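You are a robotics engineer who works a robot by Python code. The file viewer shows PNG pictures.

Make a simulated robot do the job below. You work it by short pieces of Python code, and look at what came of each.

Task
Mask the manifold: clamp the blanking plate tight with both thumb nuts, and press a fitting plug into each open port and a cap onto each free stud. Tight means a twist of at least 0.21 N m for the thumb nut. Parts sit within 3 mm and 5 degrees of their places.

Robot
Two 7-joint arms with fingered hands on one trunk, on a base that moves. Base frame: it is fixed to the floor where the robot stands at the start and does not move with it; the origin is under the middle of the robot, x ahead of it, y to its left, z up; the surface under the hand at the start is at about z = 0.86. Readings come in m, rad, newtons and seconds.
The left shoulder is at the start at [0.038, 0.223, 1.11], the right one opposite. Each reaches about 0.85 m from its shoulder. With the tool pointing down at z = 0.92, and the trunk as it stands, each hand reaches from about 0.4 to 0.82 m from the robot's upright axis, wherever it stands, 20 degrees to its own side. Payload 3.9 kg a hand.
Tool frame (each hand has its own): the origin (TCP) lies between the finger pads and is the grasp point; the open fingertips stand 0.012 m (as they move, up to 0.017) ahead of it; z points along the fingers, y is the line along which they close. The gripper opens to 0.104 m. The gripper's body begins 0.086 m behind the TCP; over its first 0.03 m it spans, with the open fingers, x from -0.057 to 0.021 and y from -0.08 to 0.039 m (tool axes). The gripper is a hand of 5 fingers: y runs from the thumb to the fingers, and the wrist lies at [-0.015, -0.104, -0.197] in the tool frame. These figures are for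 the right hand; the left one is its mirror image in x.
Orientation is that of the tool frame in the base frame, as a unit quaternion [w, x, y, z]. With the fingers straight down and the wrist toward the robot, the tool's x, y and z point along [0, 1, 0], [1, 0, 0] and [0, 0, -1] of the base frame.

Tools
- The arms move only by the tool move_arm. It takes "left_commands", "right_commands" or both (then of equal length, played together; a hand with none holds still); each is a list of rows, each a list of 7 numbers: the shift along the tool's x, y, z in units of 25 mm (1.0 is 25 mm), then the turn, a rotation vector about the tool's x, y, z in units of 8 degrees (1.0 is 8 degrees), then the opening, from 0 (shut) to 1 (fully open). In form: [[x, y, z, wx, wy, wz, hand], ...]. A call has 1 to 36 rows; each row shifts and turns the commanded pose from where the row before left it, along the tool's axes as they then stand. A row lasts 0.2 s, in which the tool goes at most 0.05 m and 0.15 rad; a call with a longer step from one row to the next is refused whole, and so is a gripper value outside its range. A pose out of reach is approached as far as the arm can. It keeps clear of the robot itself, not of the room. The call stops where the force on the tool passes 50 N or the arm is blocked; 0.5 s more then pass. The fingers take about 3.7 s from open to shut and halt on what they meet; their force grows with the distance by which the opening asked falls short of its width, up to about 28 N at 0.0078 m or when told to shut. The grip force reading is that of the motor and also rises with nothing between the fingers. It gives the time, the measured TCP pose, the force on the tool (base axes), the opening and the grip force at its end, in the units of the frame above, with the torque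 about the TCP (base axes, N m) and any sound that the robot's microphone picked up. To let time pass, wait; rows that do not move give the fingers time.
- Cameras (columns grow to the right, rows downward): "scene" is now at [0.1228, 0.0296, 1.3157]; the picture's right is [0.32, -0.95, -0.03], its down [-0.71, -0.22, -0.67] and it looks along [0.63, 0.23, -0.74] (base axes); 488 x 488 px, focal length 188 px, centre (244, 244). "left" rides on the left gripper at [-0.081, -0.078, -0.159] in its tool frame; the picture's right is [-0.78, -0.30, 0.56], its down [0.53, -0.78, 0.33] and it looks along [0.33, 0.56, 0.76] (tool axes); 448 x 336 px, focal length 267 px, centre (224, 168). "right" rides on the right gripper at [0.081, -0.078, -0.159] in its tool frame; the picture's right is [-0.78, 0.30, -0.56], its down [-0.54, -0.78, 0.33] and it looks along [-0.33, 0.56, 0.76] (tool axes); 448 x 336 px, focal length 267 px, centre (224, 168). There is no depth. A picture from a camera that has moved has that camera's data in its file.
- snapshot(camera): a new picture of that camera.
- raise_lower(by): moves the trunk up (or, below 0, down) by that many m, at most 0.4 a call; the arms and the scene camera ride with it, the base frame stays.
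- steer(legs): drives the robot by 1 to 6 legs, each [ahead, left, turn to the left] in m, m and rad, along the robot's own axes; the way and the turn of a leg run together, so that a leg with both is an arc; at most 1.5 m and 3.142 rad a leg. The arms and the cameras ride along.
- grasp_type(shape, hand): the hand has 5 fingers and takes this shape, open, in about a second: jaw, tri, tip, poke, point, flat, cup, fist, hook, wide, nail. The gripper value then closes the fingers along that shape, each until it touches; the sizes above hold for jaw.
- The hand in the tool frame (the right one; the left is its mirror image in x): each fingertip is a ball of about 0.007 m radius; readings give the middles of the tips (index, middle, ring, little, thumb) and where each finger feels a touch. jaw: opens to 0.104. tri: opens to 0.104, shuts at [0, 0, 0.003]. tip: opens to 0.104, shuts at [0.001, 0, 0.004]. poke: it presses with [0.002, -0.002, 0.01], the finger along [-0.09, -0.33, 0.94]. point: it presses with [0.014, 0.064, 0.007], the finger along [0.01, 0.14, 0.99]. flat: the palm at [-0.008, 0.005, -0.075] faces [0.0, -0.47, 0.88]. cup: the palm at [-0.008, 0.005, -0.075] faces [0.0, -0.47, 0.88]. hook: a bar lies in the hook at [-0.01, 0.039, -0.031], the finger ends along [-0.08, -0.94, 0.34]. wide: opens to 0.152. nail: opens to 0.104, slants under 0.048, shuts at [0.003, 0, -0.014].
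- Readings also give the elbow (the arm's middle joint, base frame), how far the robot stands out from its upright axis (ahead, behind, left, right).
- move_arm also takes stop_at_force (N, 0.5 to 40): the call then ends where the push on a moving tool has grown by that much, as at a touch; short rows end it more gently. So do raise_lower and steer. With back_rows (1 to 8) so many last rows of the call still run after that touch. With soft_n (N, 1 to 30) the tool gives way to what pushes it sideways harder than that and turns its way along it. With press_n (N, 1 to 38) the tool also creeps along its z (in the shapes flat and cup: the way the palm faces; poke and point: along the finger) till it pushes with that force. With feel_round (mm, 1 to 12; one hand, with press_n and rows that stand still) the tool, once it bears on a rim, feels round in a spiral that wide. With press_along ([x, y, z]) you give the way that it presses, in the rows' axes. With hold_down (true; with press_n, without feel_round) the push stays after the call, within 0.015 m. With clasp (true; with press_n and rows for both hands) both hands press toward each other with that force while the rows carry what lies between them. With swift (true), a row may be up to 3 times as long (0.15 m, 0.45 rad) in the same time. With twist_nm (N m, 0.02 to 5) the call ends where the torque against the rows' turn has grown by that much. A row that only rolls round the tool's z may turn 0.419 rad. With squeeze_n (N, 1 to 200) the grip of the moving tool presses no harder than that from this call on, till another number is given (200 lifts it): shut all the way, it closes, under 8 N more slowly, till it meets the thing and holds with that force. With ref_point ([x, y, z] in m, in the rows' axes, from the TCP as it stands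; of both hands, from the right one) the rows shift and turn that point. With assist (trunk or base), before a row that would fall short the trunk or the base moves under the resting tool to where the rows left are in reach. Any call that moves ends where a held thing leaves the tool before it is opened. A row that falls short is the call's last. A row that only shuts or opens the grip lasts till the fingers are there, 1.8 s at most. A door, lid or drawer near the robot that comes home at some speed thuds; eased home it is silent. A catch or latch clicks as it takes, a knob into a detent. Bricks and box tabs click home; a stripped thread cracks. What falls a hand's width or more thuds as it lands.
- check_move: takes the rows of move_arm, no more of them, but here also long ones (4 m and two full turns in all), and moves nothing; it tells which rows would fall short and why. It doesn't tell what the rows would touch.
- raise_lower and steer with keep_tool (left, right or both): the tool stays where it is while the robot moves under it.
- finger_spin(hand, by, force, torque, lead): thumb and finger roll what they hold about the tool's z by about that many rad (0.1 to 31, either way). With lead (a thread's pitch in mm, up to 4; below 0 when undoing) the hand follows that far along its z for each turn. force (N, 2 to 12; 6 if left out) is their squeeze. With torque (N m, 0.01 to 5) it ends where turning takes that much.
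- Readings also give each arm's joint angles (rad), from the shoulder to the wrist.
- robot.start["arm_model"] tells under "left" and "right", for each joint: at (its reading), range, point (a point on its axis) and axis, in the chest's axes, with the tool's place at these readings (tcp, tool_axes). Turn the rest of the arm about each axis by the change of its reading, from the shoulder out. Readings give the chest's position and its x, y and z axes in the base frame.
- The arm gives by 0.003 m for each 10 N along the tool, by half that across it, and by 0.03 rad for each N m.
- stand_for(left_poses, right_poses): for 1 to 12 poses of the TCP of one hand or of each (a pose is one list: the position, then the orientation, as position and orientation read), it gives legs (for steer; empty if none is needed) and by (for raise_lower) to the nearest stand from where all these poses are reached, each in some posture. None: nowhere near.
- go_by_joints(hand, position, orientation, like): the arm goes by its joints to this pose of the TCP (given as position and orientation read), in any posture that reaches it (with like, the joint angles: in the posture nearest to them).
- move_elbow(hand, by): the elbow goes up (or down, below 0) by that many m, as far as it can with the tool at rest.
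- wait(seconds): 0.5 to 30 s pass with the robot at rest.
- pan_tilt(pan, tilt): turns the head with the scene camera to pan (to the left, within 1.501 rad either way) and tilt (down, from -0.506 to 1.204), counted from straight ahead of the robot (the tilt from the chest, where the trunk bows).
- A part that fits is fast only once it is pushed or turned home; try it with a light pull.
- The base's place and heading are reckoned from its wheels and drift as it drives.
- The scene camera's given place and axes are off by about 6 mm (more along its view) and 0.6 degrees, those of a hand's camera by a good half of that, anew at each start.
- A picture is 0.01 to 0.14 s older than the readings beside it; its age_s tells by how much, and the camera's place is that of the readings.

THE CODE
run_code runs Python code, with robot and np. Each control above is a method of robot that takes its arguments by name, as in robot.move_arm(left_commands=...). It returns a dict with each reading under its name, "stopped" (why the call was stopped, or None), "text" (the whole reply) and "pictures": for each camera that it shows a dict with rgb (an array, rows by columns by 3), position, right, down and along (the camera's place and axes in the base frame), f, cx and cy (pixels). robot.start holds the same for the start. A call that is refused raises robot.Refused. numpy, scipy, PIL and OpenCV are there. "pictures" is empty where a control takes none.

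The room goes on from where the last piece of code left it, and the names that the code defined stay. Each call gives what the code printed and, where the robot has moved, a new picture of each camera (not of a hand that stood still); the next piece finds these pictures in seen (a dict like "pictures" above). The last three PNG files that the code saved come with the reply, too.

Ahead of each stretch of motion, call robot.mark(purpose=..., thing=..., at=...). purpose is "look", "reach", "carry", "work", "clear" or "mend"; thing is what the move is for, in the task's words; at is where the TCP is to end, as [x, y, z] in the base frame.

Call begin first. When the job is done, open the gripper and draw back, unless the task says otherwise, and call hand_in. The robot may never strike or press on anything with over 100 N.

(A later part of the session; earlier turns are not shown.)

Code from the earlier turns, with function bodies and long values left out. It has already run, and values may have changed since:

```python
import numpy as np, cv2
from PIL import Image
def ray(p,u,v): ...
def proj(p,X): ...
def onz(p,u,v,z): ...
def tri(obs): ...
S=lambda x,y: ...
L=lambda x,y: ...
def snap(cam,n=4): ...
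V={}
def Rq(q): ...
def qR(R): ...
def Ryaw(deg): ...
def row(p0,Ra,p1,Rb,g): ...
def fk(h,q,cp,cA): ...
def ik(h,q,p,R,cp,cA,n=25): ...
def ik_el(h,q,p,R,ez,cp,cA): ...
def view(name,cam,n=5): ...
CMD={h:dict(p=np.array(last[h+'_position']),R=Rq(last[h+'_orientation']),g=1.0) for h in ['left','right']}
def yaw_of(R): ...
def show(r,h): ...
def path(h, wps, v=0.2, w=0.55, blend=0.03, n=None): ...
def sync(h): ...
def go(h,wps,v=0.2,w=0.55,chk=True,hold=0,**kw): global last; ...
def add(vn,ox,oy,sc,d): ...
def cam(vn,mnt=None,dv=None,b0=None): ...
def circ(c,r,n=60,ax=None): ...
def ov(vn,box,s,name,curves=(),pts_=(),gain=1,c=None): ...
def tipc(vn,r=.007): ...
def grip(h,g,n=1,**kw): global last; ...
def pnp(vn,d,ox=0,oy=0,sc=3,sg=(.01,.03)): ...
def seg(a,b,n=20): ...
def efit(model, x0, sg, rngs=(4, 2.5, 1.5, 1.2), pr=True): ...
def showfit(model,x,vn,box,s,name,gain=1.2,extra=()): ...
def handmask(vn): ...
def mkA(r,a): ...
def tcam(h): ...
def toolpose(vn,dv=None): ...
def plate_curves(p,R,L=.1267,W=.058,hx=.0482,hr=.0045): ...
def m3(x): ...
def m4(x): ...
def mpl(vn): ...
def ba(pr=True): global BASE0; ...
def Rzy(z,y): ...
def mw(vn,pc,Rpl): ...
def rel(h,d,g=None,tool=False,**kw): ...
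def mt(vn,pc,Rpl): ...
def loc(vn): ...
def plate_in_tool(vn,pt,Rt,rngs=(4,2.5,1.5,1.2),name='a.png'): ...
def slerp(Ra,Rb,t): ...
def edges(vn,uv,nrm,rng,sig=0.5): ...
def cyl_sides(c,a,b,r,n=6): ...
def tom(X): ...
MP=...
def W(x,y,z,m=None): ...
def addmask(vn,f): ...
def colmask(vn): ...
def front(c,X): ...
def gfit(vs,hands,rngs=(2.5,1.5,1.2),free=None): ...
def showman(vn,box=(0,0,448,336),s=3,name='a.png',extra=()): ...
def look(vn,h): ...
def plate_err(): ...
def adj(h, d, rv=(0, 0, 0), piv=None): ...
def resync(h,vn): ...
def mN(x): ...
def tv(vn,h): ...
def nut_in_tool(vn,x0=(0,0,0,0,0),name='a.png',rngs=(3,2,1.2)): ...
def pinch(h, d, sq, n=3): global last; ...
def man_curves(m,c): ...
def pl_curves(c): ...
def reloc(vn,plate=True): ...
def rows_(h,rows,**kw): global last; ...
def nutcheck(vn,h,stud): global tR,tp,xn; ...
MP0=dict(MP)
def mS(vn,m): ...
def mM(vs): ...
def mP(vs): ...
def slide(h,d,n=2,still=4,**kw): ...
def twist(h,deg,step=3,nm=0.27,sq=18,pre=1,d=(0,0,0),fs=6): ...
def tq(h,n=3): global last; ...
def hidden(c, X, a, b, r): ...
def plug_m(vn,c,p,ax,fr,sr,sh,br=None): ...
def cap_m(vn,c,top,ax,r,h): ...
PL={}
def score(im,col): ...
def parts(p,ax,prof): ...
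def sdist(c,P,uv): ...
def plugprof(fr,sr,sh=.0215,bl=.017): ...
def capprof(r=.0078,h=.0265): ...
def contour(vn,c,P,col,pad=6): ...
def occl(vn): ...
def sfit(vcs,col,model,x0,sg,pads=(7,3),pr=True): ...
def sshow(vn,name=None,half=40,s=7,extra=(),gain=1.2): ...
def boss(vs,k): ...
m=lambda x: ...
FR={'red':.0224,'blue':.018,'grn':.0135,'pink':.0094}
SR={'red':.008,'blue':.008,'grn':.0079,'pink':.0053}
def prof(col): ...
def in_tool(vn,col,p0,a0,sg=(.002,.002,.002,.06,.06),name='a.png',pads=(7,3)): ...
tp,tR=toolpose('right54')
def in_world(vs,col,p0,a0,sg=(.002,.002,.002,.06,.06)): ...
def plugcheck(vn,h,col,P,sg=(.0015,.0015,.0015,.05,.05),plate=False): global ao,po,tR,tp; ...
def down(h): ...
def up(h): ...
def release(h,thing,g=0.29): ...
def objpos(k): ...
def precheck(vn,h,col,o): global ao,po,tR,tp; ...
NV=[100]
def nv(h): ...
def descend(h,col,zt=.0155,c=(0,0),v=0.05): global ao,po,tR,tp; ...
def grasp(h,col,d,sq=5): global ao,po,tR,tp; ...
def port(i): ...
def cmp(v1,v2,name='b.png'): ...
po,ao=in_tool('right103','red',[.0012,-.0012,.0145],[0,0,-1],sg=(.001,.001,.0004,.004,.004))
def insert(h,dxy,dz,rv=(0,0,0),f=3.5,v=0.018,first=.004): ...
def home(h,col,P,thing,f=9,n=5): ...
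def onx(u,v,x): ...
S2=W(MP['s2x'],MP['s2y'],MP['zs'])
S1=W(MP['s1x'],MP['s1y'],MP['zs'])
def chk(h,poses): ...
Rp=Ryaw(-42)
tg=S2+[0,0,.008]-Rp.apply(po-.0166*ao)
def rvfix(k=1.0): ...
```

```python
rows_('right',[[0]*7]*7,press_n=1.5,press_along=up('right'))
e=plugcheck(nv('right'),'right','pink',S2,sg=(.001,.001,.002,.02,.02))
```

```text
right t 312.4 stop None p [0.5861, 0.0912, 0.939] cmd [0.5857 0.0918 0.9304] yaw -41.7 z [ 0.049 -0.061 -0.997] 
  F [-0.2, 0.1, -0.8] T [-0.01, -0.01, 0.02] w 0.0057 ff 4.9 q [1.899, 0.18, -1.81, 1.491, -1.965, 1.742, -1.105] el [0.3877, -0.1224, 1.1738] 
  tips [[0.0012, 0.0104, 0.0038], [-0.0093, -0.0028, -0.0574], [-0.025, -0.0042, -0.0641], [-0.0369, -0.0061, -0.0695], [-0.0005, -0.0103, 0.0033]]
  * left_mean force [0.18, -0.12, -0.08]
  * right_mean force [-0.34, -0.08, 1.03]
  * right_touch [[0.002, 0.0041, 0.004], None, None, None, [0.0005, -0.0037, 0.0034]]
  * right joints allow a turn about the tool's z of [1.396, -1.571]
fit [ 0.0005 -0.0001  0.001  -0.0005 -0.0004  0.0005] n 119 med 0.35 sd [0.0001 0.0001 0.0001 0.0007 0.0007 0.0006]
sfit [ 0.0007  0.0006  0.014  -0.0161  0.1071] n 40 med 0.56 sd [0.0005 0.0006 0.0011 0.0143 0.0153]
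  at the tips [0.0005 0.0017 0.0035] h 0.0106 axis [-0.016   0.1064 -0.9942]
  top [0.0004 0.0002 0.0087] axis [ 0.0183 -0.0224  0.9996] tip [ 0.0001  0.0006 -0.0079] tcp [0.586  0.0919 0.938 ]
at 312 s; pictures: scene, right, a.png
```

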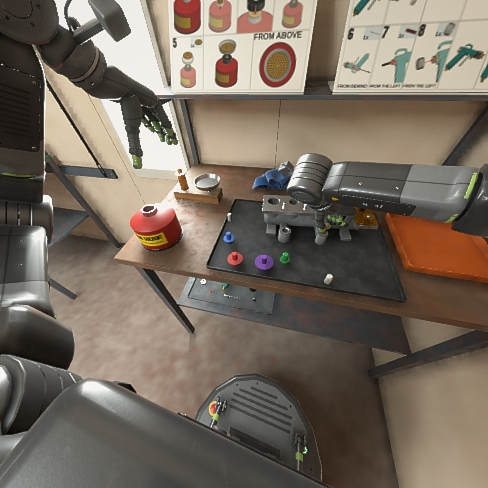

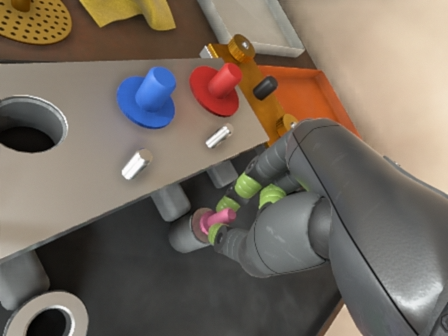

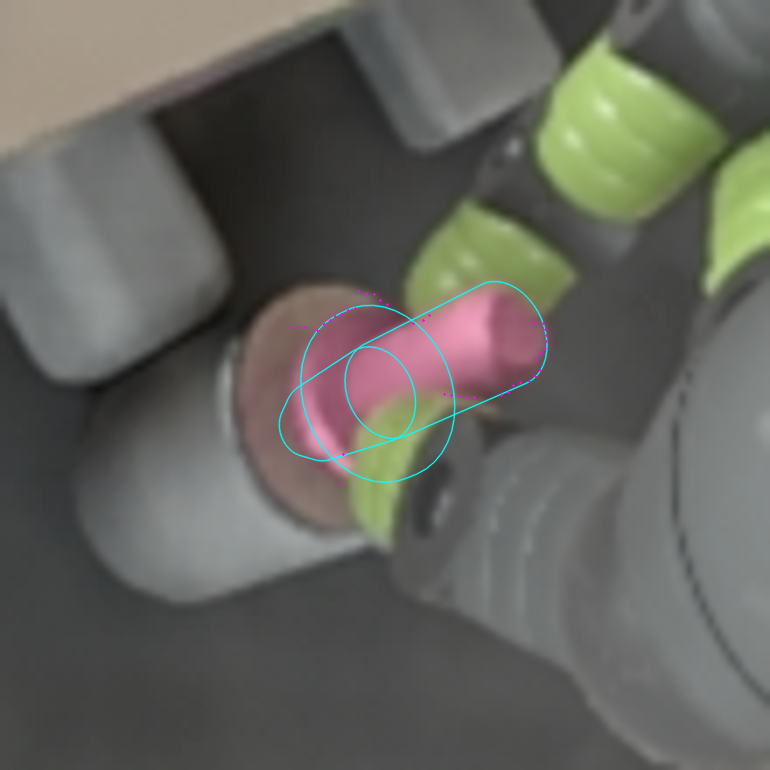

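```python
robot.mark(purpose="mend",thing="pink plug",at=list(S2+[0,0,.04]))
rel('right',[0,0,.017],v=0.03,hold=1)
vn=nv('right');e=plugcheck(vn,'right','pink',S2,sg=(.001,.001,.0005,.05,.05))
o2=W(MP['s2x'],MP['s2y'],MP['zs'],MP0);ims=[]
for v,P in [('right4',o2),('right3',o2),('right38',S2),(vn,S2)]:
    m=proj(cam(v),P).astype(int);ims.append(ov(v,(m[0]-25,m[1]-25,m[0]+25,m[1]+25),12,None,[circ(P-[0,0,.0015],.0054),circ(P,.007)]))
Image.fromarray(np.vstack([np.hstack(ims[:2]),np.hstack(ims[2:])])).save('b.png')
```

```text
right t 313.7 stop None p [0.5856, 0.0903, 0.9555] cmd [0.5861 0.0912 0.956 ] yaw -41.7 z [ 0.05  -0.058 -0.997] 
  F [0.3, 0.4, -0.4] T [0.0, 0.03, 0.01] w 0.0057 ff 4.6 q [1.927, 0.183, -1.794, 1.491, -1.946, 1.759, -1.124] el [0.3911, -0.1266, 1.1859] 
  tips [[0.0012, 0.0104, 0.0038], [-0.0093, -0.0028, -0.0574], [-0.025, -0.0042, -0.0641], [-0.0369, -0.0052, -0.0697], [-0.0005, -0.0103, 0.0033]]
  * right_touch [[0.002, 0.0048, 0.0046], None, None, None, [0.0017, -0.0043, 0.0031]]
  * right joints allow a turn about the tool's z of [1.396, -1.571]
fit [ 0.0001  0.0005  0.0009 -0.0011 -0.0002  0.0007] n 128 med 0.31 sd [0.0002 0.0002 0.0001 0.0007 0.0008 0.0006]
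sfit [ 0.0013  0.0008  0.014  -0.0122  0.0645] n 59 med 0.32 sd [0.0002 0.0003 0.0005 0.0096 0.0115]
  at the tips [0.0012 0.0014 0.0035] h 0.0105 axis [-0.0121  0.0644 -0.9979]
  top [ 0.0003 -0.0001  0.0258] axis [-0.0124  0.0085  0.9999] tip [ 0.0005 -0.0003  0.0092] tcp [0.5853 0.0911 0.9551]
at 314 s; pictures: scene, right, a.png, b.png
```

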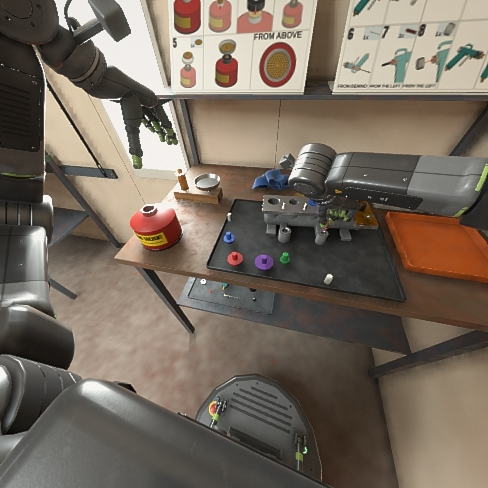

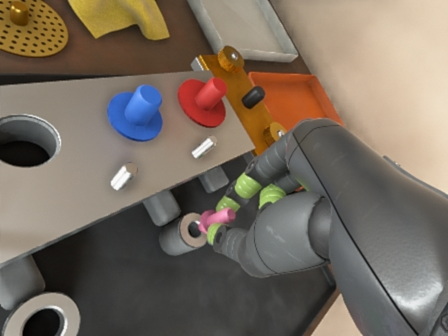

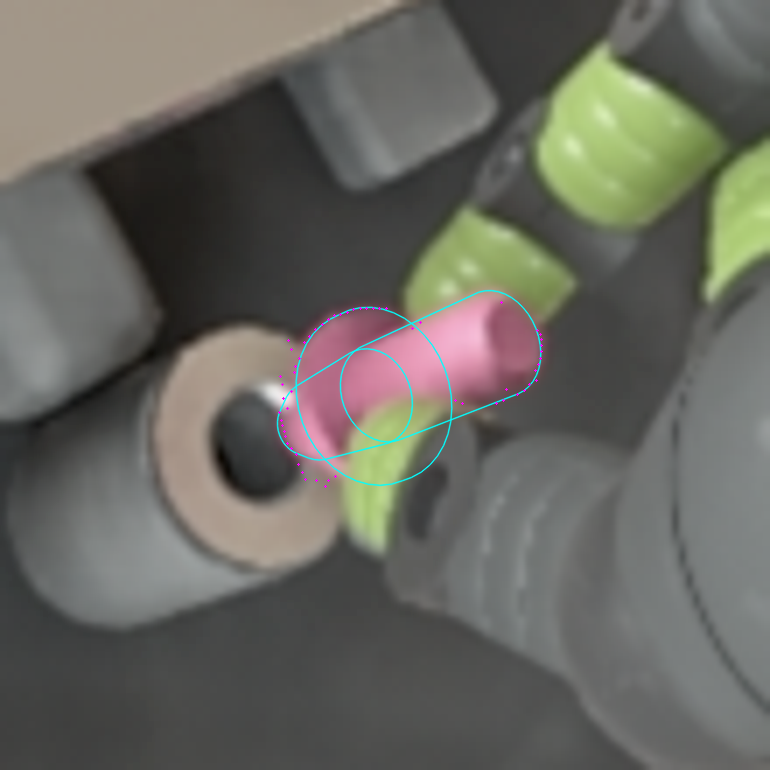

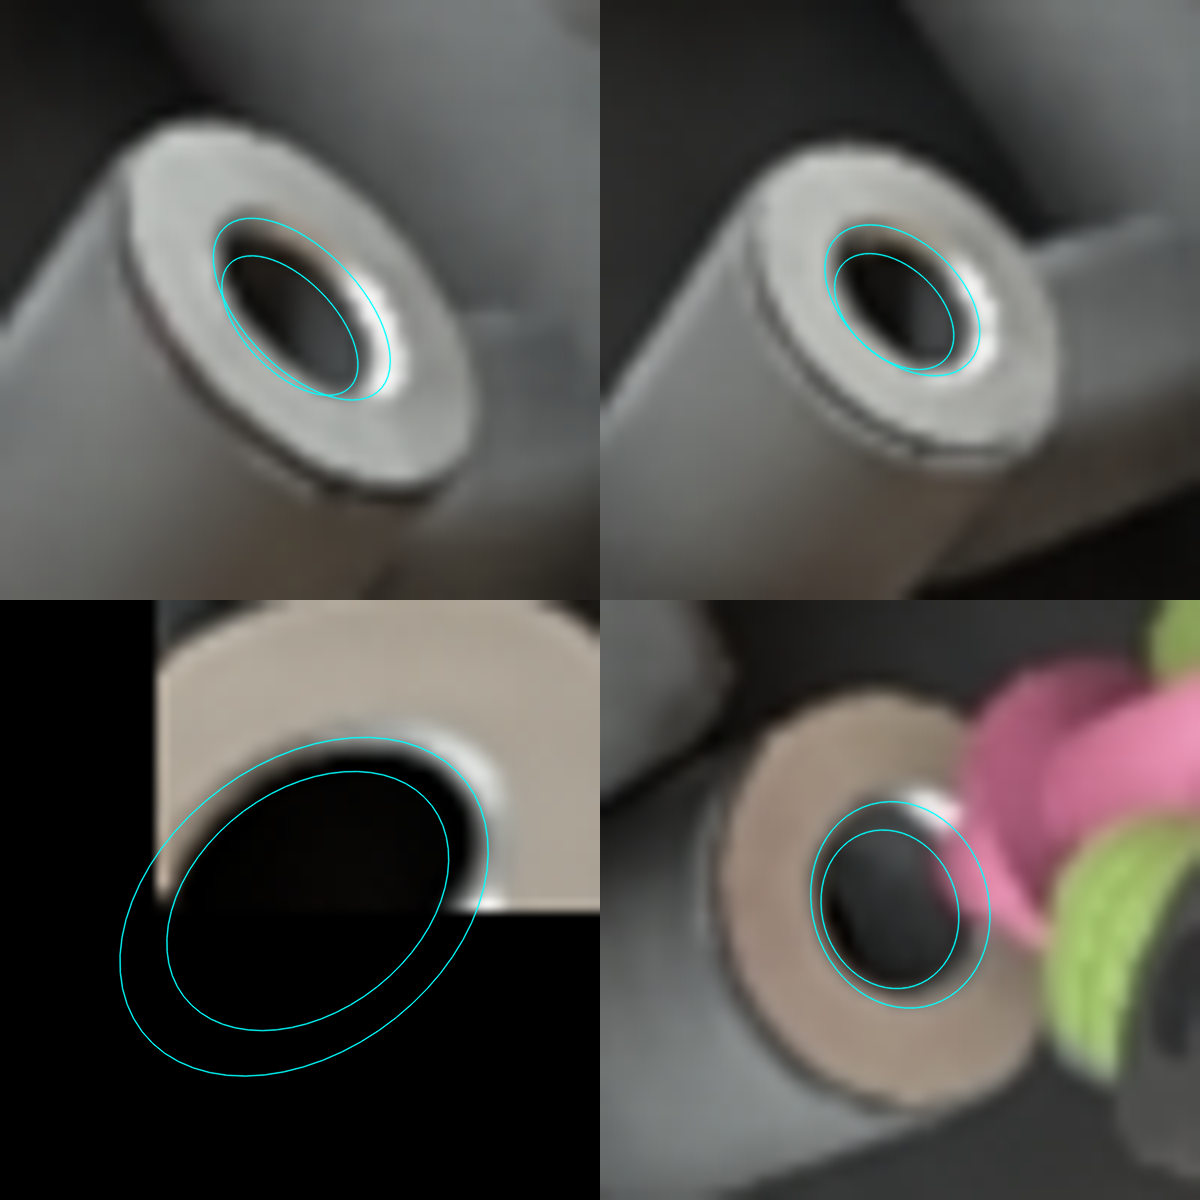

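```python
def ortho(vn,P,half=.02,n=560,gray=True,rs=()):
    c=cam(vn);t=np.linspace(-half,half,n);X=np.stack(np.meshgrid(-t,-t,indexing='ij'),-1);X=np.concatenate([X,np.zeros((n,n,1))],-1)+P
    uv=proj(c,X.reshape(-1,3)).reshape(n,n,2).astype(np.float32)-.5;im=cv2.remap(V[vn]['f32'].astype(np.float32),uv[...,0],uv[...,1],cv2.INTER_CUBIC)
    if gray: im=np.repeat((im@[.299,.587,.114])[...,None],3,-1)
    im=np.clip(im*1.2,0,255).astype(np.uint8).copy()
    for r in rs: cv2.circle(im,(n*8,n*8),int(r/half*n*8),(0,255,255),1,cv2.LINE_AA,4)
    return im
def lumfit(vn,P,fr,sr):
    v=V[vn];V['tmp']={**v,'f32':np.repeat((v['f32']@[.299,.587,.114])[...,None],3,-1)};V['tmp'].pop('sp',None);V['tmp'].pop('mask',None);c=cam(vn)
    m=lambda x:plug_m('tmp',c,[x[0],x[1],P[2]],[0,0,1],x[2],x[3],.0218)
    return efit(m,[P[0],P[1],fr,sr],[.002]*4,rngs=(2,1.2,1))
ims=[]
for k,vs,fr,sr in [('pink',['right2','right4','right107','right108'],.0094,.0053),('grn',['right2','right3','right58','right107'],.0135,.008),('yel',['right16','right23','right26','right29'],.0112,.007)]:
    for v in vs:
        print(k,v,end=' ');x=lumfit(v,objpos(k),fr,sr)
    ims.append(ortho(v,np.array([x[0],x[1],.8805]),n=420,rs=[x[2]]))
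ims+=[ortho('right1',o2,n=420,rs=[.006]),ortho('right107',S1,n=420,rs=[.009]),ortho('left0',o2+[.0008,.0005,0],n=420,rs=[.006])]
Image.fromarray(np.vstack([np.hstack(ims[:3]),np.hstack(ims[3:])])).save('a.png')
```

```text
pink right2 fit [0.5298 0.1192 0.0095 0.0055] n 59 med 0.12 sd [0.0001 0.0001 0.0001 0.0001]
pink right4 fit [0.5299 0.1198 0.009  0.0052] n 61 med 0.21 sd [0.0001 0.0001 0.0001 0.0001]
pink right107 fit [0.53   0.1201 0.0096 0.0052] n 60 med 0.14 sd [0.0001 0.0001 0.0001 0.0001]
pink right108 fit [0.5305 0.1207 0.0094 0.0052] n 57 med 0.15 sd [0.0001 0.0001 0.0001 0.0001]
grn right2 fit [0.4818 0.1766 0.0139 0.0081] n 45 med 0.12 sd [0.0001 0.0001 0.0001 0.0001]
grn right3 fit [0.4823 0.1766 0.0134 0.0079] n 59 med 0.12 sd [0.0001 0.0001 0.0001 0.0001]
grn right58 fit [0.4824 0.1769 0.0137 0.0082] n 61 med 0.17 sd [0.0001 0.0001 0.0001 0.0001]
grn right107 fit [0.4819 0.1766 0.0139 0.0078] n 62 med 0.13 sd [0.     0.0001 0.     0.    ]
yel right16 fit [0.7671 0.0031 0.0113 0.0068] n 49 med 0.19 sd [0.0001 0.0001 0.0001 0.0001]
yel right23 fit [0.7678 0.0022 0.0113 0.0069] n 61 med 0.14 sd [0.0001 0.0001 0.0001 0.0001]
yel right26 fit [0.7681 0.0033 0.011  0.0066] n 40 med 0.3 sd [0.0001 0.0002 0.0001 0.0001]
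yel right29 fit [0.7682 0.0021 0.0113 0.0069] n 63 med 0.14 sd [0.0001 0.0001 0.0001 0.0001]
at 314 s; pictures: a.png
```

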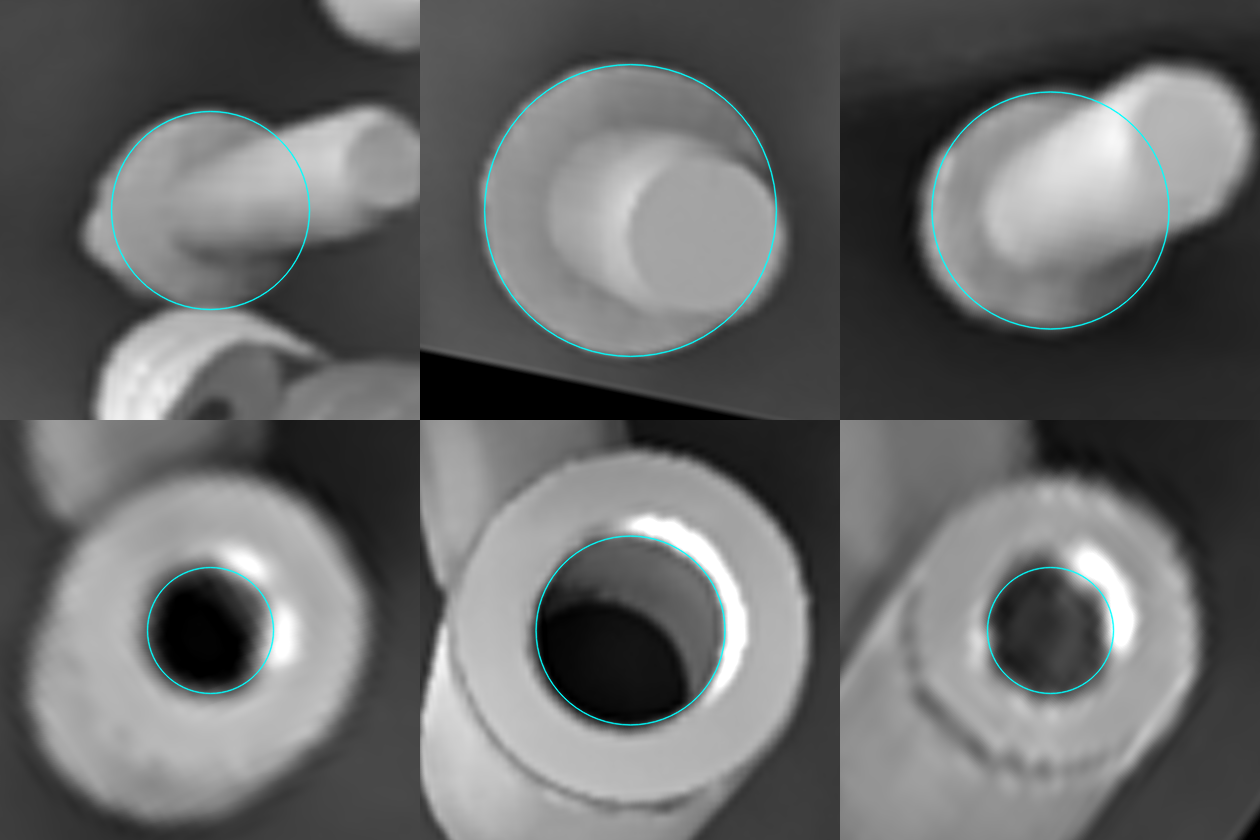

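```python
import inspect
from PIL import Image
h='right'
e=plugcheck(nv(h),h,'pink',S2)
r=robot.snapshot(camera='right');im=r['pictures']['right']['rgb'];Image.fromarray(im).resize((1344,1008),Image.BICUBIC).save('b.png')
r=robot.snapshot(camera='scene');im=r['pictures']['scene']['rgb'];Image.fromarray(im).crop((100,130,400,380)).resize((1200,1000),Image.BICUBIC).save('c.png')
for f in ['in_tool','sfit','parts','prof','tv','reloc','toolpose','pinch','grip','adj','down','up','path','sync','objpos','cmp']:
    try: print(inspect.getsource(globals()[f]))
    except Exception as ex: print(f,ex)
print(MP)
```

```text
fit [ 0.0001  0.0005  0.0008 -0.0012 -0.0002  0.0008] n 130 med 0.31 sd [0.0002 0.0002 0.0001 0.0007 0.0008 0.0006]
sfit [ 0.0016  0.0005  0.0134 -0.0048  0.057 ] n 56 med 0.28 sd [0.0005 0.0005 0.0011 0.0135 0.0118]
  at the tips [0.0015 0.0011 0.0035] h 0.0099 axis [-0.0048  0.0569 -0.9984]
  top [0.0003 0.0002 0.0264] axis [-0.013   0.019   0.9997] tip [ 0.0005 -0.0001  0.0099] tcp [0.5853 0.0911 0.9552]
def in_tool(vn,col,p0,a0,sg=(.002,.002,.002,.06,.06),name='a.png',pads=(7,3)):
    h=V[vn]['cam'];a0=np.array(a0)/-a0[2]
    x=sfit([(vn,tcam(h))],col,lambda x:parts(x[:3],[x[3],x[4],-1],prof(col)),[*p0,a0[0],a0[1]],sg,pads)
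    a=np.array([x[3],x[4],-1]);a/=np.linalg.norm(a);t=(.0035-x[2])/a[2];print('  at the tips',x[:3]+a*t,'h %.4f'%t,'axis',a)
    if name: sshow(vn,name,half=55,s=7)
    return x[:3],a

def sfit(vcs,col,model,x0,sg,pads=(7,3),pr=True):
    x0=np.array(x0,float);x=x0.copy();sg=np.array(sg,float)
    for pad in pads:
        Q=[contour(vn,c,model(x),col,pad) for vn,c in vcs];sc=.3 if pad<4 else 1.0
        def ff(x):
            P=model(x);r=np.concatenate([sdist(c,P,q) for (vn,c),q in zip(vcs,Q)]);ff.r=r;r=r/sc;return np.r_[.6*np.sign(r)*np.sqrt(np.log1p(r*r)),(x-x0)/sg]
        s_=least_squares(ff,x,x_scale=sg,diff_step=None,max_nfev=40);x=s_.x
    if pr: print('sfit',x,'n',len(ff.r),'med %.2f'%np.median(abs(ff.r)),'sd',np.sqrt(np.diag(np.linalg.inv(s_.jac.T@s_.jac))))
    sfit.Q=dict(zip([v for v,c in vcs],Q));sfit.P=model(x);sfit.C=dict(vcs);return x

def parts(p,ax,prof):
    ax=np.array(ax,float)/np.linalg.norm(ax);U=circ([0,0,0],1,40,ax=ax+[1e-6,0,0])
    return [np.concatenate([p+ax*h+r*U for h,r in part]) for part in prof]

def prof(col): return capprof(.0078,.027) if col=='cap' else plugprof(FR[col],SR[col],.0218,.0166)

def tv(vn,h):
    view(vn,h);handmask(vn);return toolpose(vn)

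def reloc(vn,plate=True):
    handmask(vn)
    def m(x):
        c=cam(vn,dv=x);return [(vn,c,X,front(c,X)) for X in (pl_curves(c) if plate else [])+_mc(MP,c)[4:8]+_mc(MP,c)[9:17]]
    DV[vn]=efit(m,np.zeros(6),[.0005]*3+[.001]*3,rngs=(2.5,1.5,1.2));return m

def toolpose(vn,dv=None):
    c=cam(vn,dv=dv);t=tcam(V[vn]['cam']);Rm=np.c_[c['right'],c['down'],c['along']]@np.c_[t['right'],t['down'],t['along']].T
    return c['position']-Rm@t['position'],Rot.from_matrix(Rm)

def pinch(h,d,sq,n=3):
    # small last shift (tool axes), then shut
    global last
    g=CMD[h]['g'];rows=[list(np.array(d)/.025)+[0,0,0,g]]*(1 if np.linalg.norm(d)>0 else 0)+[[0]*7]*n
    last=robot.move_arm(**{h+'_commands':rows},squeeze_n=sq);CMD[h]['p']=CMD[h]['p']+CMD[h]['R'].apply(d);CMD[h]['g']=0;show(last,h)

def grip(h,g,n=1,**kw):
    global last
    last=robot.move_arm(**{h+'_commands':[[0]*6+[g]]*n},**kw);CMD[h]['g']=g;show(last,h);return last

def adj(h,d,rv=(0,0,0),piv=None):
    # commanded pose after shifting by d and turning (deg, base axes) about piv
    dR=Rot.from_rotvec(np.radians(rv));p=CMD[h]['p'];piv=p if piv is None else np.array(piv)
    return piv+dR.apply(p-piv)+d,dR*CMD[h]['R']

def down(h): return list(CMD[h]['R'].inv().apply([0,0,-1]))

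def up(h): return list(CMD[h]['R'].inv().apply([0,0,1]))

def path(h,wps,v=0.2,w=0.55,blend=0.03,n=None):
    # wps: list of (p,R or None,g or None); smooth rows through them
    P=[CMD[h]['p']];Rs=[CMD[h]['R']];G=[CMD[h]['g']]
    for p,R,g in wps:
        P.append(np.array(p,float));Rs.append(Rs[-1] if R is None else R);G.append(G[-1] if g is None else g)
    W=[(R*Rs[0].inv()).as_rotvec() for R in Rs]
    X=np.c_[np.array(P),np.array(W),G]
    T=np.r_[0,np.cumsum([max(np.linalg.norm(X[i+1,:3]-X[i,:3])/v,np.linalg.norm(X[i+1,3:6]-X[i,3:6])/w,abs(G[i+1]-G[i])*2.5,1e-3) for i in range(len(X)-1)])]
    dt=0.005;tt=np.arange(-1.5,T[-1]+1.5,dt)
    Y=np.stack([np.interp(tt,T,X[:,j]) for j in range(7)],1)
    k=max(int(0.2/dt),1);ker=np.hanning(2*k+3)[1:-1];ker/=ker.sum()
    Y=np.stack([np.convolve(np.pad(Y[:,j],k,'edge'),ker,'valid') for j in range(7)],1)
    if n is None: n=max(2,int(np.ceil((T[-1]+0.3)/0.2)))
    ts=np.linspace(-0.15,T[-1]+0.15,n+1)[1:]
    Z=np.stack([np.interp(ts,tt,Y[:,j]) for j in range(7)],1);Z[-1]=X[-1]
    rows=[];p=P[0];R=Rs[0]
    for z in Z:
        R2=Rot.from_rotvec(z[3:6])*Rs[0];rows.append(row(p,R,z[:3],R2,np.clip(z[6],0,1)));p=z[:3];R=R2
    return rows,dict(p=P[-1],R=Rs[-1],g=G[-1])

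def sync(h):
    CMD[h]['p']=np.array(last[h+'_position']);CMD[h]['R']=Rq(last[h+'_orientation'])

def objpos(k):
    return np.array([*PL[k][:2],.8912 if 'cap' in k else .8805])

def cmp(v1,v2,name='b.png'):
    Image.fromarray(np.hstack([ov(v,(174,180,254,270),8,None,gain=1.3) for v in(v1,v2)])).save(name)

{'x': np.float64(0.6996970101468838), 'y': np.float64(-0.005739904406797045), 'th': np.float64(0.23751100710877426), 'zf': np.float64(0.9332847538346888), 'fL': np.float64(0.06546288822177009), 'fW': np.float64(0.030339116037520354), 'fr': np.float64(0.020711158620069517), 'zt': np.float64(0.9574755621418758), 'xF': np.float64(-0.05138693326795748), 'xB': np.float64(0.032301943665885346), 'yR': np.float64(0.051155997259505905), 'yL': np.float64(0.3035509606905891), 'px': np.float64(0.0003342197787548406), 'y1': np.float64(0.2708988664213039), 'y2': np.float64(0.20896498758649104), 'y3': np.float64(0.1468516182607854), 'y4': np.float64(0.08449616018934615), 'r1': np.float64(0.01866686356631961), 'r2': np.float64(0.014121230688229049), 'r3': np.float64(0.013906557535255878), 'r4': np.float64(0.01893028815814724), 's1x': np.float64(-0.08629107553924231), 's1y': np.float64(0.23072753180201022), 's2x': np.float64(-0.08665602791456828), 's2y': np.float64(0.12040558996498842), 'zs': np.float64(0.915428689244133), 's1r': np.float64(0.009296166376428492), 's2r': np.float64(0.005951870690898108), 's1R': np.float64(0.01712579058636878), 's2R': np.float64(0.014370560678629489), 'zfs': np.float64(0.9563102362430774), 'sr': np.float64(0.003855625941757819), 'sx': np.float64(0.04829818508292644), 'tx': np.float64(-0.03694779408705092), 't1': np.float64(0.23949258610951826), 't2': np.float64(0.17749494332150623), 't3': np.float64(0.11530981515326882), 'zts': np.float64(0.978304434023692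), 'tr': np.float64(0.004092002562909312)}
at 314 s; pictures: a.png, b.png, c.png
```

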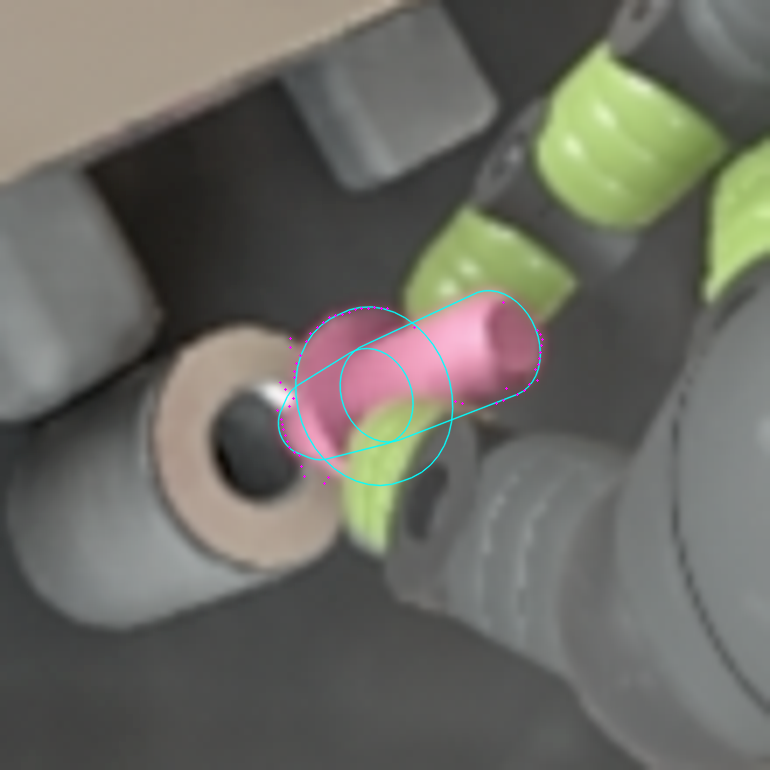

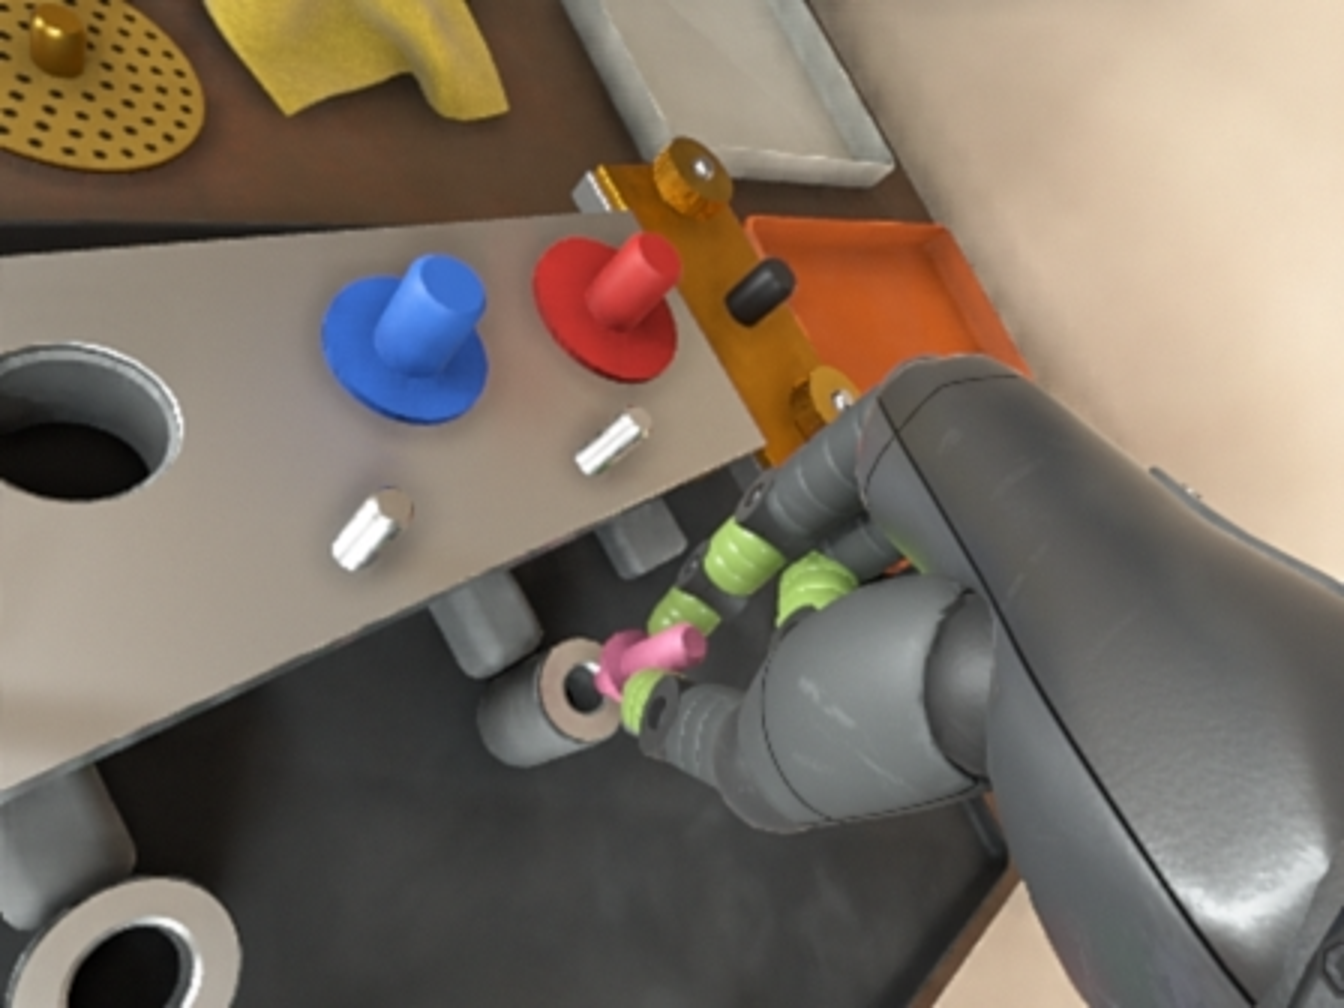

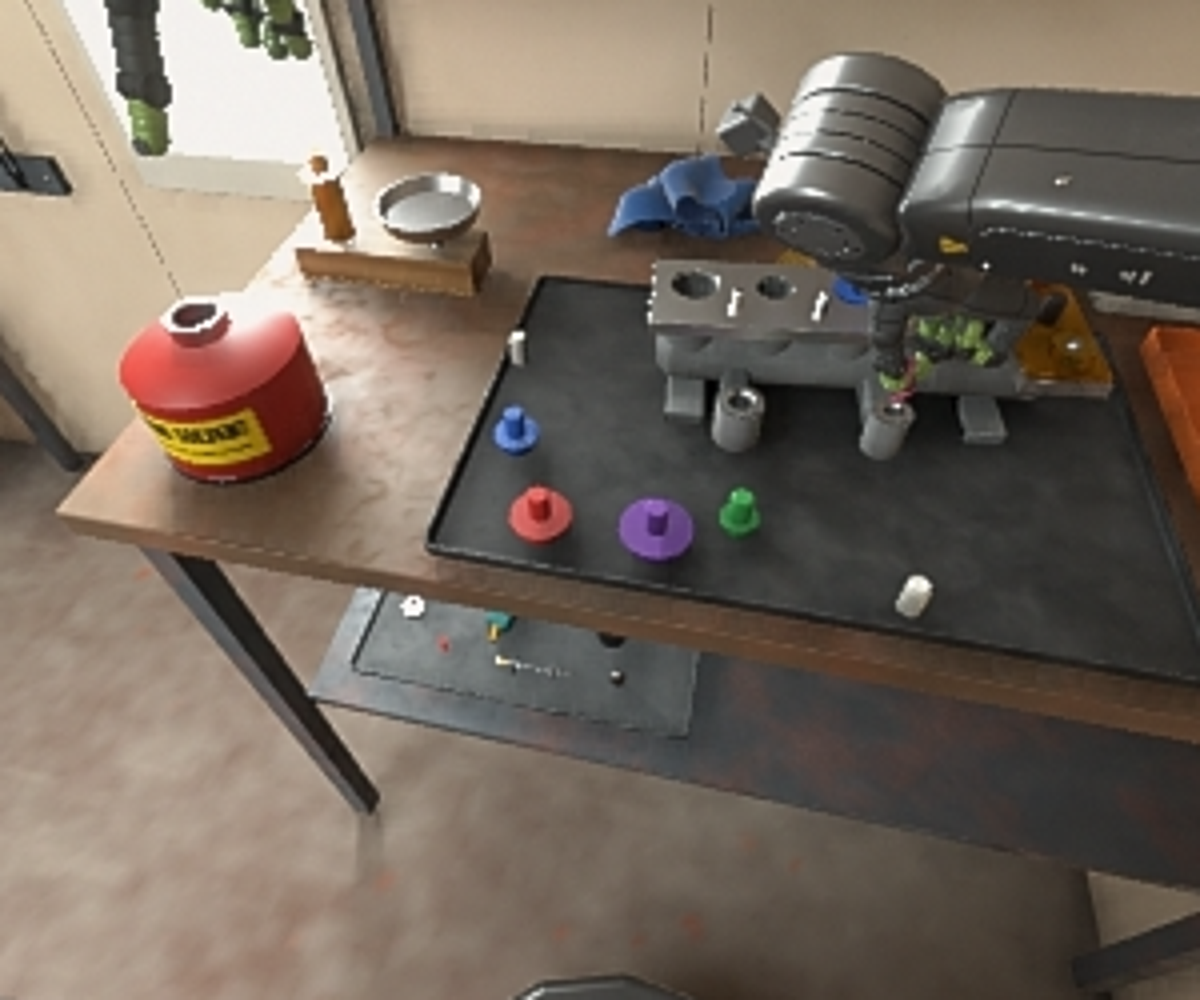

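```python
import cv2
vn='right'+str(NV[0]);c=cam(vn)
ims=[robot.snapshot(camera='right')['pictures']['right']['rgb'].astype(float) for _ in range(6)];im=np.mean(ims,0)
def prj(c,X):
    d=X-c['position'];z=d@c['along'];return np.stack([c['cx']+c['f']*(d@c['right'])/z,c['cy']+c['f']*(d@c['down'])/z],-1)
print(c.keys()); 
def rect(im,c,P,half=.02,n=480,rs=()):
    u=np.linspace(-half,half,n);X=np.stack([P[0]-u[:,None]+0*u[None],P[1]-u[None]+0*u[:,None],P[2]+np.zeros((n,n))],-1)
    uv=proj(c,X.reshape(-1,3)).reshape(n,n,-1)[...,:2].astype(np.float32)-.5
    o=cv2.remap(im.astype(np.float32),uv[...,0],uv[...,1],cv2.INTER_CUBIC);o=(255*(np.clip(o,0,255)/255)**.7).astype(np.uint8).copy()
    for r in rs:
        for a in np.arange(0,360,10): cv2.circle(o,(int(n/2+r/half*n/2*np.cos(np.radians(a))),int(n/2+r/half*n/2*np.sin(np.radians(a)))),1,(0,255,255),-1)
    return o
Image.fromarray(np.hstack([rect(im,c,S2,rs=(.005,.007,.014)),rect(im,c,S1,rs=(.0094,.017)),rect(im,c,port(2),rs=(.0137,))])).save('a.png')
Image.fromarray(im.astype(np.uint8)).crop((170,195,250,255)).resize((1280,960),Image.LANCZOS).save('b.png')
```

```text
dict_keys(['position', 'right', 'down', 'along', 'f', 'cx', 'cy', 'rgb'])
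at 314 s; pictures: a.png, b.png
```

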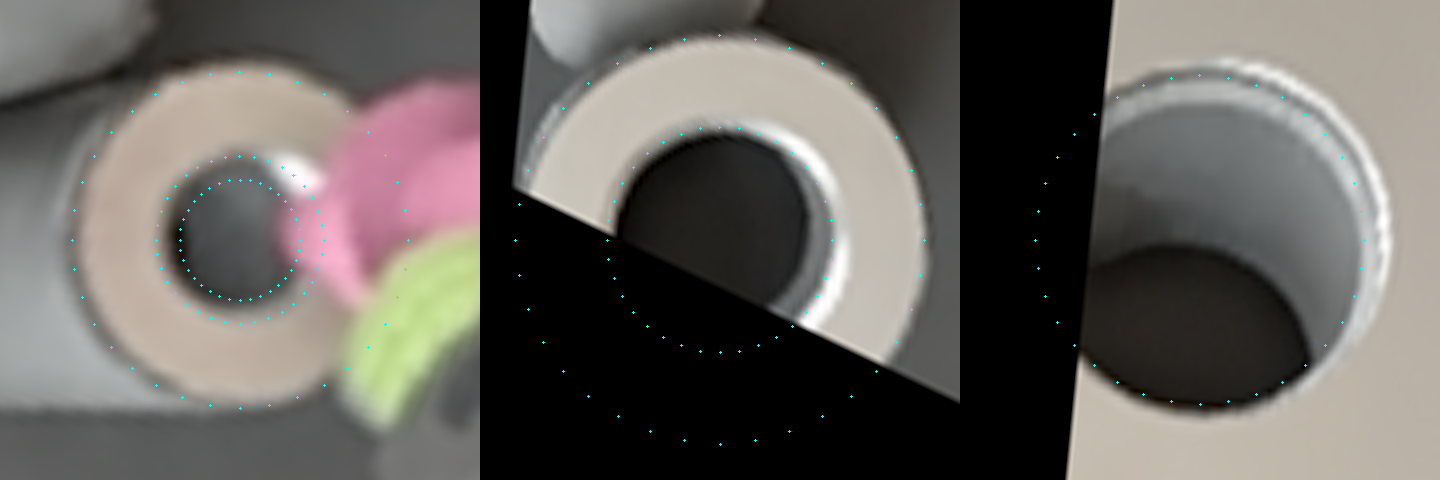

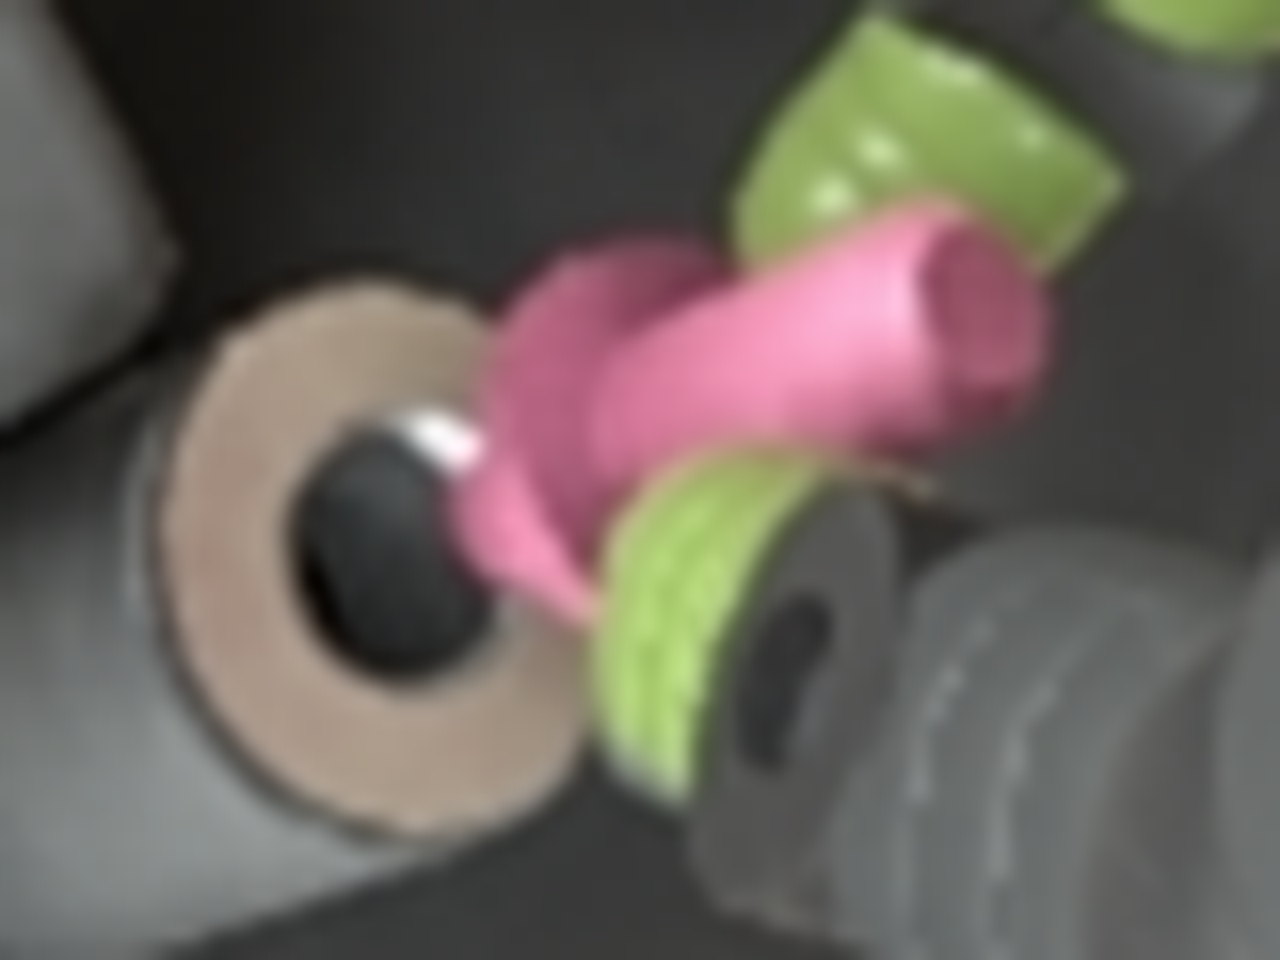

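```python
print(len(V),list(V.keys())); print(PL); print(FR,SR); print(V[vn].keys())
def cand(P,colf):
    out=[]
    for v in V:
        try:c=cam(v)
        except Exception: continue
        z=(P-c['position'])@c['along']
        if z<.05: continue
        uv=proj(c,P);im=c['rgb']
        if not(8<uv[0]<im.shape[1]-8 and 8<uv[1]<im.shape[0]-8): continue
        x,y=int(uv[0]),int(uv[1]);k=int(c['f']*.025/z);p=im[max(y-k,0):y+k,max(x-k,0):x+k].astype(float)
        n=colf(p).sum();d=P-c['position'];el=np.degrees(np.arcsin(-d[2]/np.linalg.norm(d)))
        if colf(im[y:y+1,x:x+1].astype(float)).all(): out.append((v,int(n),round(z,3),round(el),(x,y)))
    return out
print('yel',cand(np.array([.768,.0025,.8805]),lambda p:(p[...,0]>110)&(p[...,1]>.8*p[...,0])&(p[...,2]<.55*p[...,0])))
print('pink',cand(objpos('pink'),lambda p:(p[...,0]>110)&(p[...,1]<.75*p[...,0])&(p[...,2]>p[...,1])))
print('grn',cand(objpos('grn'),lambda p:(p[...,1]>50)&(p[...,0]<.6*p[...,1])))
```

```text
87 ['scene0', 'left0', 'right0', 'scene1', 'left1', 'right1', 'right2', 'right3', 'right4', 'scene4', 'right5', 'right6', 'scene6', 'right6b', 'right7', 'right8', 'right9', 'right10', 'right11', 'scene11', 'right12', 'right13', 'right14', 'right15', 'right16', 'right17', 'right18', 'right19', 'right20', 'right21', 'right22', 'right23', 'right24', 'right25', 'scene25', 'right26', 'right27', 'right28', 'right29', 'right30', 'right31', 'right32', 'scene33', 'right33', 'right34', 'scene34', 'right35', 'right36', 'right37', 'right38', 'right39', 'right40', 'right41', 'right42', 'right43', 'right44', 'right45', 'right46', 'right47', 'right48', 'right49', 'right50', 'right51', 'right52', 'right53', 'right54', 'scene54', 'right55', 'right56', 'right57', 'right58', 'right101', 'right102', 'right103', 'right104',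 'right105', 'right106', 'right107', 'right108', 'right109', 'right110', 'right111', 'right112', 'right113', 'right114', 'tmp', 'right115']
{'red2': array([0.4699, 0.1135, 0.8804, 0.0226, 0.0083, 0.0218, 0.0166]), 'pink': array([0.5298, 0.1194, 0.8805, 0.0095, 0.0054, 0.0221, 0.0163]), 'grn': array([0.4822, 0.1765, 0.8807, 0.0136, 0.0079, 0.0218, 0.017 ]), 'blue1': array([0.5055, 0.3644, 0.8801, 0.018 , 0.0082, 0.0217, 0.017 ]), 'red1': array([0.4373, 0.3132, 0.8794, 0.0221, 0.008 , 0.0215, 0.017 ]), 'cap2': array([0.4584, 0.054 , 0.8912, 0.0077, 0.0263]), 'cap1': array([0.6043, 0.4064, 0.8913, 0.0078, 0.0276]), 'cap3': array([ 0.7386, -0.0574,  0.8912,  0.008 ,  0.0271]), 'yel': array([0.7686, 0.0027, 0.8807, 0.0123, 0.0076, 0.021 , 0.0163]), 'yel2': array([0.7679, 0.0025, 0.8805, 0.0126, 0.0074, 0.0218, 0.0166])}
{'red': 0.0224, 'blue': 0.018, 'grn': 0.0135, 'pink': 0.0094} {'red': 0.008, 'blue': 0.008, 'grn': 0.0079, 'pink': 0.0053}
dict_keys(['position', 'right', 'down', 'along', 'f', 'cx', 'cy', 'age_s', 'rgb', 'f32', 'cam', 'sd', 'r', 'tcp', 'R', 'tips', 'mask', 'A', 'sp'])
yel [('right1', 65, np.float64(0.546), 58, (193, 189)), ('right6', 201, np.float64(0.309), 56, (148, 129)), ('right6b', 198, np.float64(0.309), 56, (148, 129)), ('right15', 253, np.float64(0.254), 61, (115, 111)), ('right16', 343, np.float64(0.279), 50, (149, 139)), ('right17', 415, np.float64(0.27), 49, (154, 135)), ('right18', 414, np.float64(0.261), 47, (163, 130)), ('right23', 309, np.float64(0.278), 62, (168, 193)), ('right24', 337, np.float64(0.271), 61, (170, 190)), ('right25', 362, np.float64(0.271), 61, (170, 188)), ('right26', 367, np.float64(0.265), 60, (172, 185)), ('right27', 378, np.float64(0.262), 60, (174, 186)), ('right28', 366, np.float64(0.261), 60, (173, 186)), ('right29', 417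, np.float64(0.255), 61, (163, 177)), ('right30', 360, np.float64(0.266), 59, (184, 187)), ('right31', 332, np.float64(0.264), 60, (183, 187)), ('right32', 442, np.float64(0.244), 65, (151, 189)), ('right33', 254, np.float64(0.241), 65, (150, 192)), ('right34', 192, np.float64(0.267), 68, (139, 199)), ('tmp', 417, np.float64(0.255), 61, (163, 176))]
pink [('scene0', 39, np.float64(0.604), 46, (261, 237)), ('left0', 212, np.float64(0.382), 64, (429, 132)), ('scene1', 43, np.float64(0.555), 48, (307, 252)), ('right1', 195, np.float64(0.375), 86, (58, 278)), ('right2', 270, np.float64(0.313), 69, (89, 170)), ('right3', 430, np.float64(0.26), 49, (134, 79)), ('right4', 653, np.float64(0.212), 41, (151, 40)), ('scene4', 37, np.float64(0.556), 48, (306, 252)), ('right5', 661, np.float64(0.211), 42, (146, 46)), ('scene6', 42, np.float64(0.555), 48, (307, 252)), ('scene11', 38, np.float64(0.556), 48, (306, 252)), ('scene25', 39, np.float64(0.554), 48, (307, 253)), ('scene33', 38, np.float64(0.554), 48, (307, 252)), ('scene34', 41, np.float64(0.554), 48, (307, 253)), ('right35', 335, np.float64(0.318), 42, (299, 313)), ('scene54', 44, np.float64(0.551), 48, (307, 252)), ('right107', 522, np.float64(0.223), 60, (196, 230)), ('right108', 625, np.float64(0.198), 57, (212, 226))]
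grn [('scene0', 53, np.float64(0.587), 48, (239, 244)), ('left0', 390, np.float64(0.375), 73, (412, 179)), ('scene1', 84, np.float64(0.541), 51, (284, 259)), ('right2', 647, np.float64(0.277), 68, (13, 151)), ('right3', 698, np.float64(0.232), 46, (55, 28)), ('scene4', 86, np.float64(0.542), 51, (284, 259)), ('scene6', 83, np.float64(0.541), 51, (284, 259)), ('scene11', 89, np.float64(0.542), 51, (283, 259)), ('scene25', 83, np.float64(0.54), 51, (284, 259)), ('scene33', 79, np.float64(0.54), 51, (284, 259)), ('scene34', 80, np.float64(0.54), 51, (284, 259)), ('scene54', 83, np.float64(0.537), 51, (284, 259)), ('right58', 954, np.float64(0.227), 60, (158, 163)), ('right101', 1233, np.float64(0.202), 56, (170, 150)), ('right102', 1213, np.float64(0.202), 56, (171, 151)), ('right107', 1760, np.float64(0.176), 74, (124, 304)), ('right108', 2301, np.float64(0.15), 72, (134, 312)), ('right109', 2305, np.float64(0.151), 72, (134, 312))]
at 314 s; pictures: none, as the robot has not moved
```

```python
def face(vn,P,half=.025,n=400,gam=.7,grid=True,im=None):
    c=cam(vn);d=P-c['position'];d/=np.linalg.norm(d);r=np.cross(d,[0,0,1]);r/=np.linalg.norm(r);dn=np.cross(d,r)
    u=(np.arange(n)+.5-n/2)*2*half/n;X=P+u[None,:,None]*r+u[:,None,None]*dn
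    uv=proj(c,X.reshape(-1,3)).reshape(n,n,2).astype(np.float32)-.5
    im=V[vn].get('f32',c['rgb']) if im is None else im
    o=cv2.remap(np.asarray(im,np.float32),uv[...,0],uv[...,1],cv2.INTER_CUBIC)
    if not grid: return o
    o=(255*(np.clip(o,0,255)/255)**gam).astype(np.uint8).copy()
    for k in range(-20,21,5):
        x=int(n/2+k*.001/half*n/2)
        for y in range(0,n,10): o[y:y+2,x]=(0,255,255)
    cv2.putText(o,vn,(5,15),0,.5,(255,255,255));return o
Y=np.array([.768,.0025,.8805])
rows=[[face(v,Y) for v in('right17','right18','right29','right32')],[face(v,objpos('pink')) for v in('right4','right5','right107','right108')],[face(v,objpos('grn')) for v in('right3','right101','right107')]+[face('right115',S2)]]
Image.fromarray(np.vstack([np.hstack(r) for r in rows])).save('a.png')
```

```text
at 314 s; pictures: a.png
```

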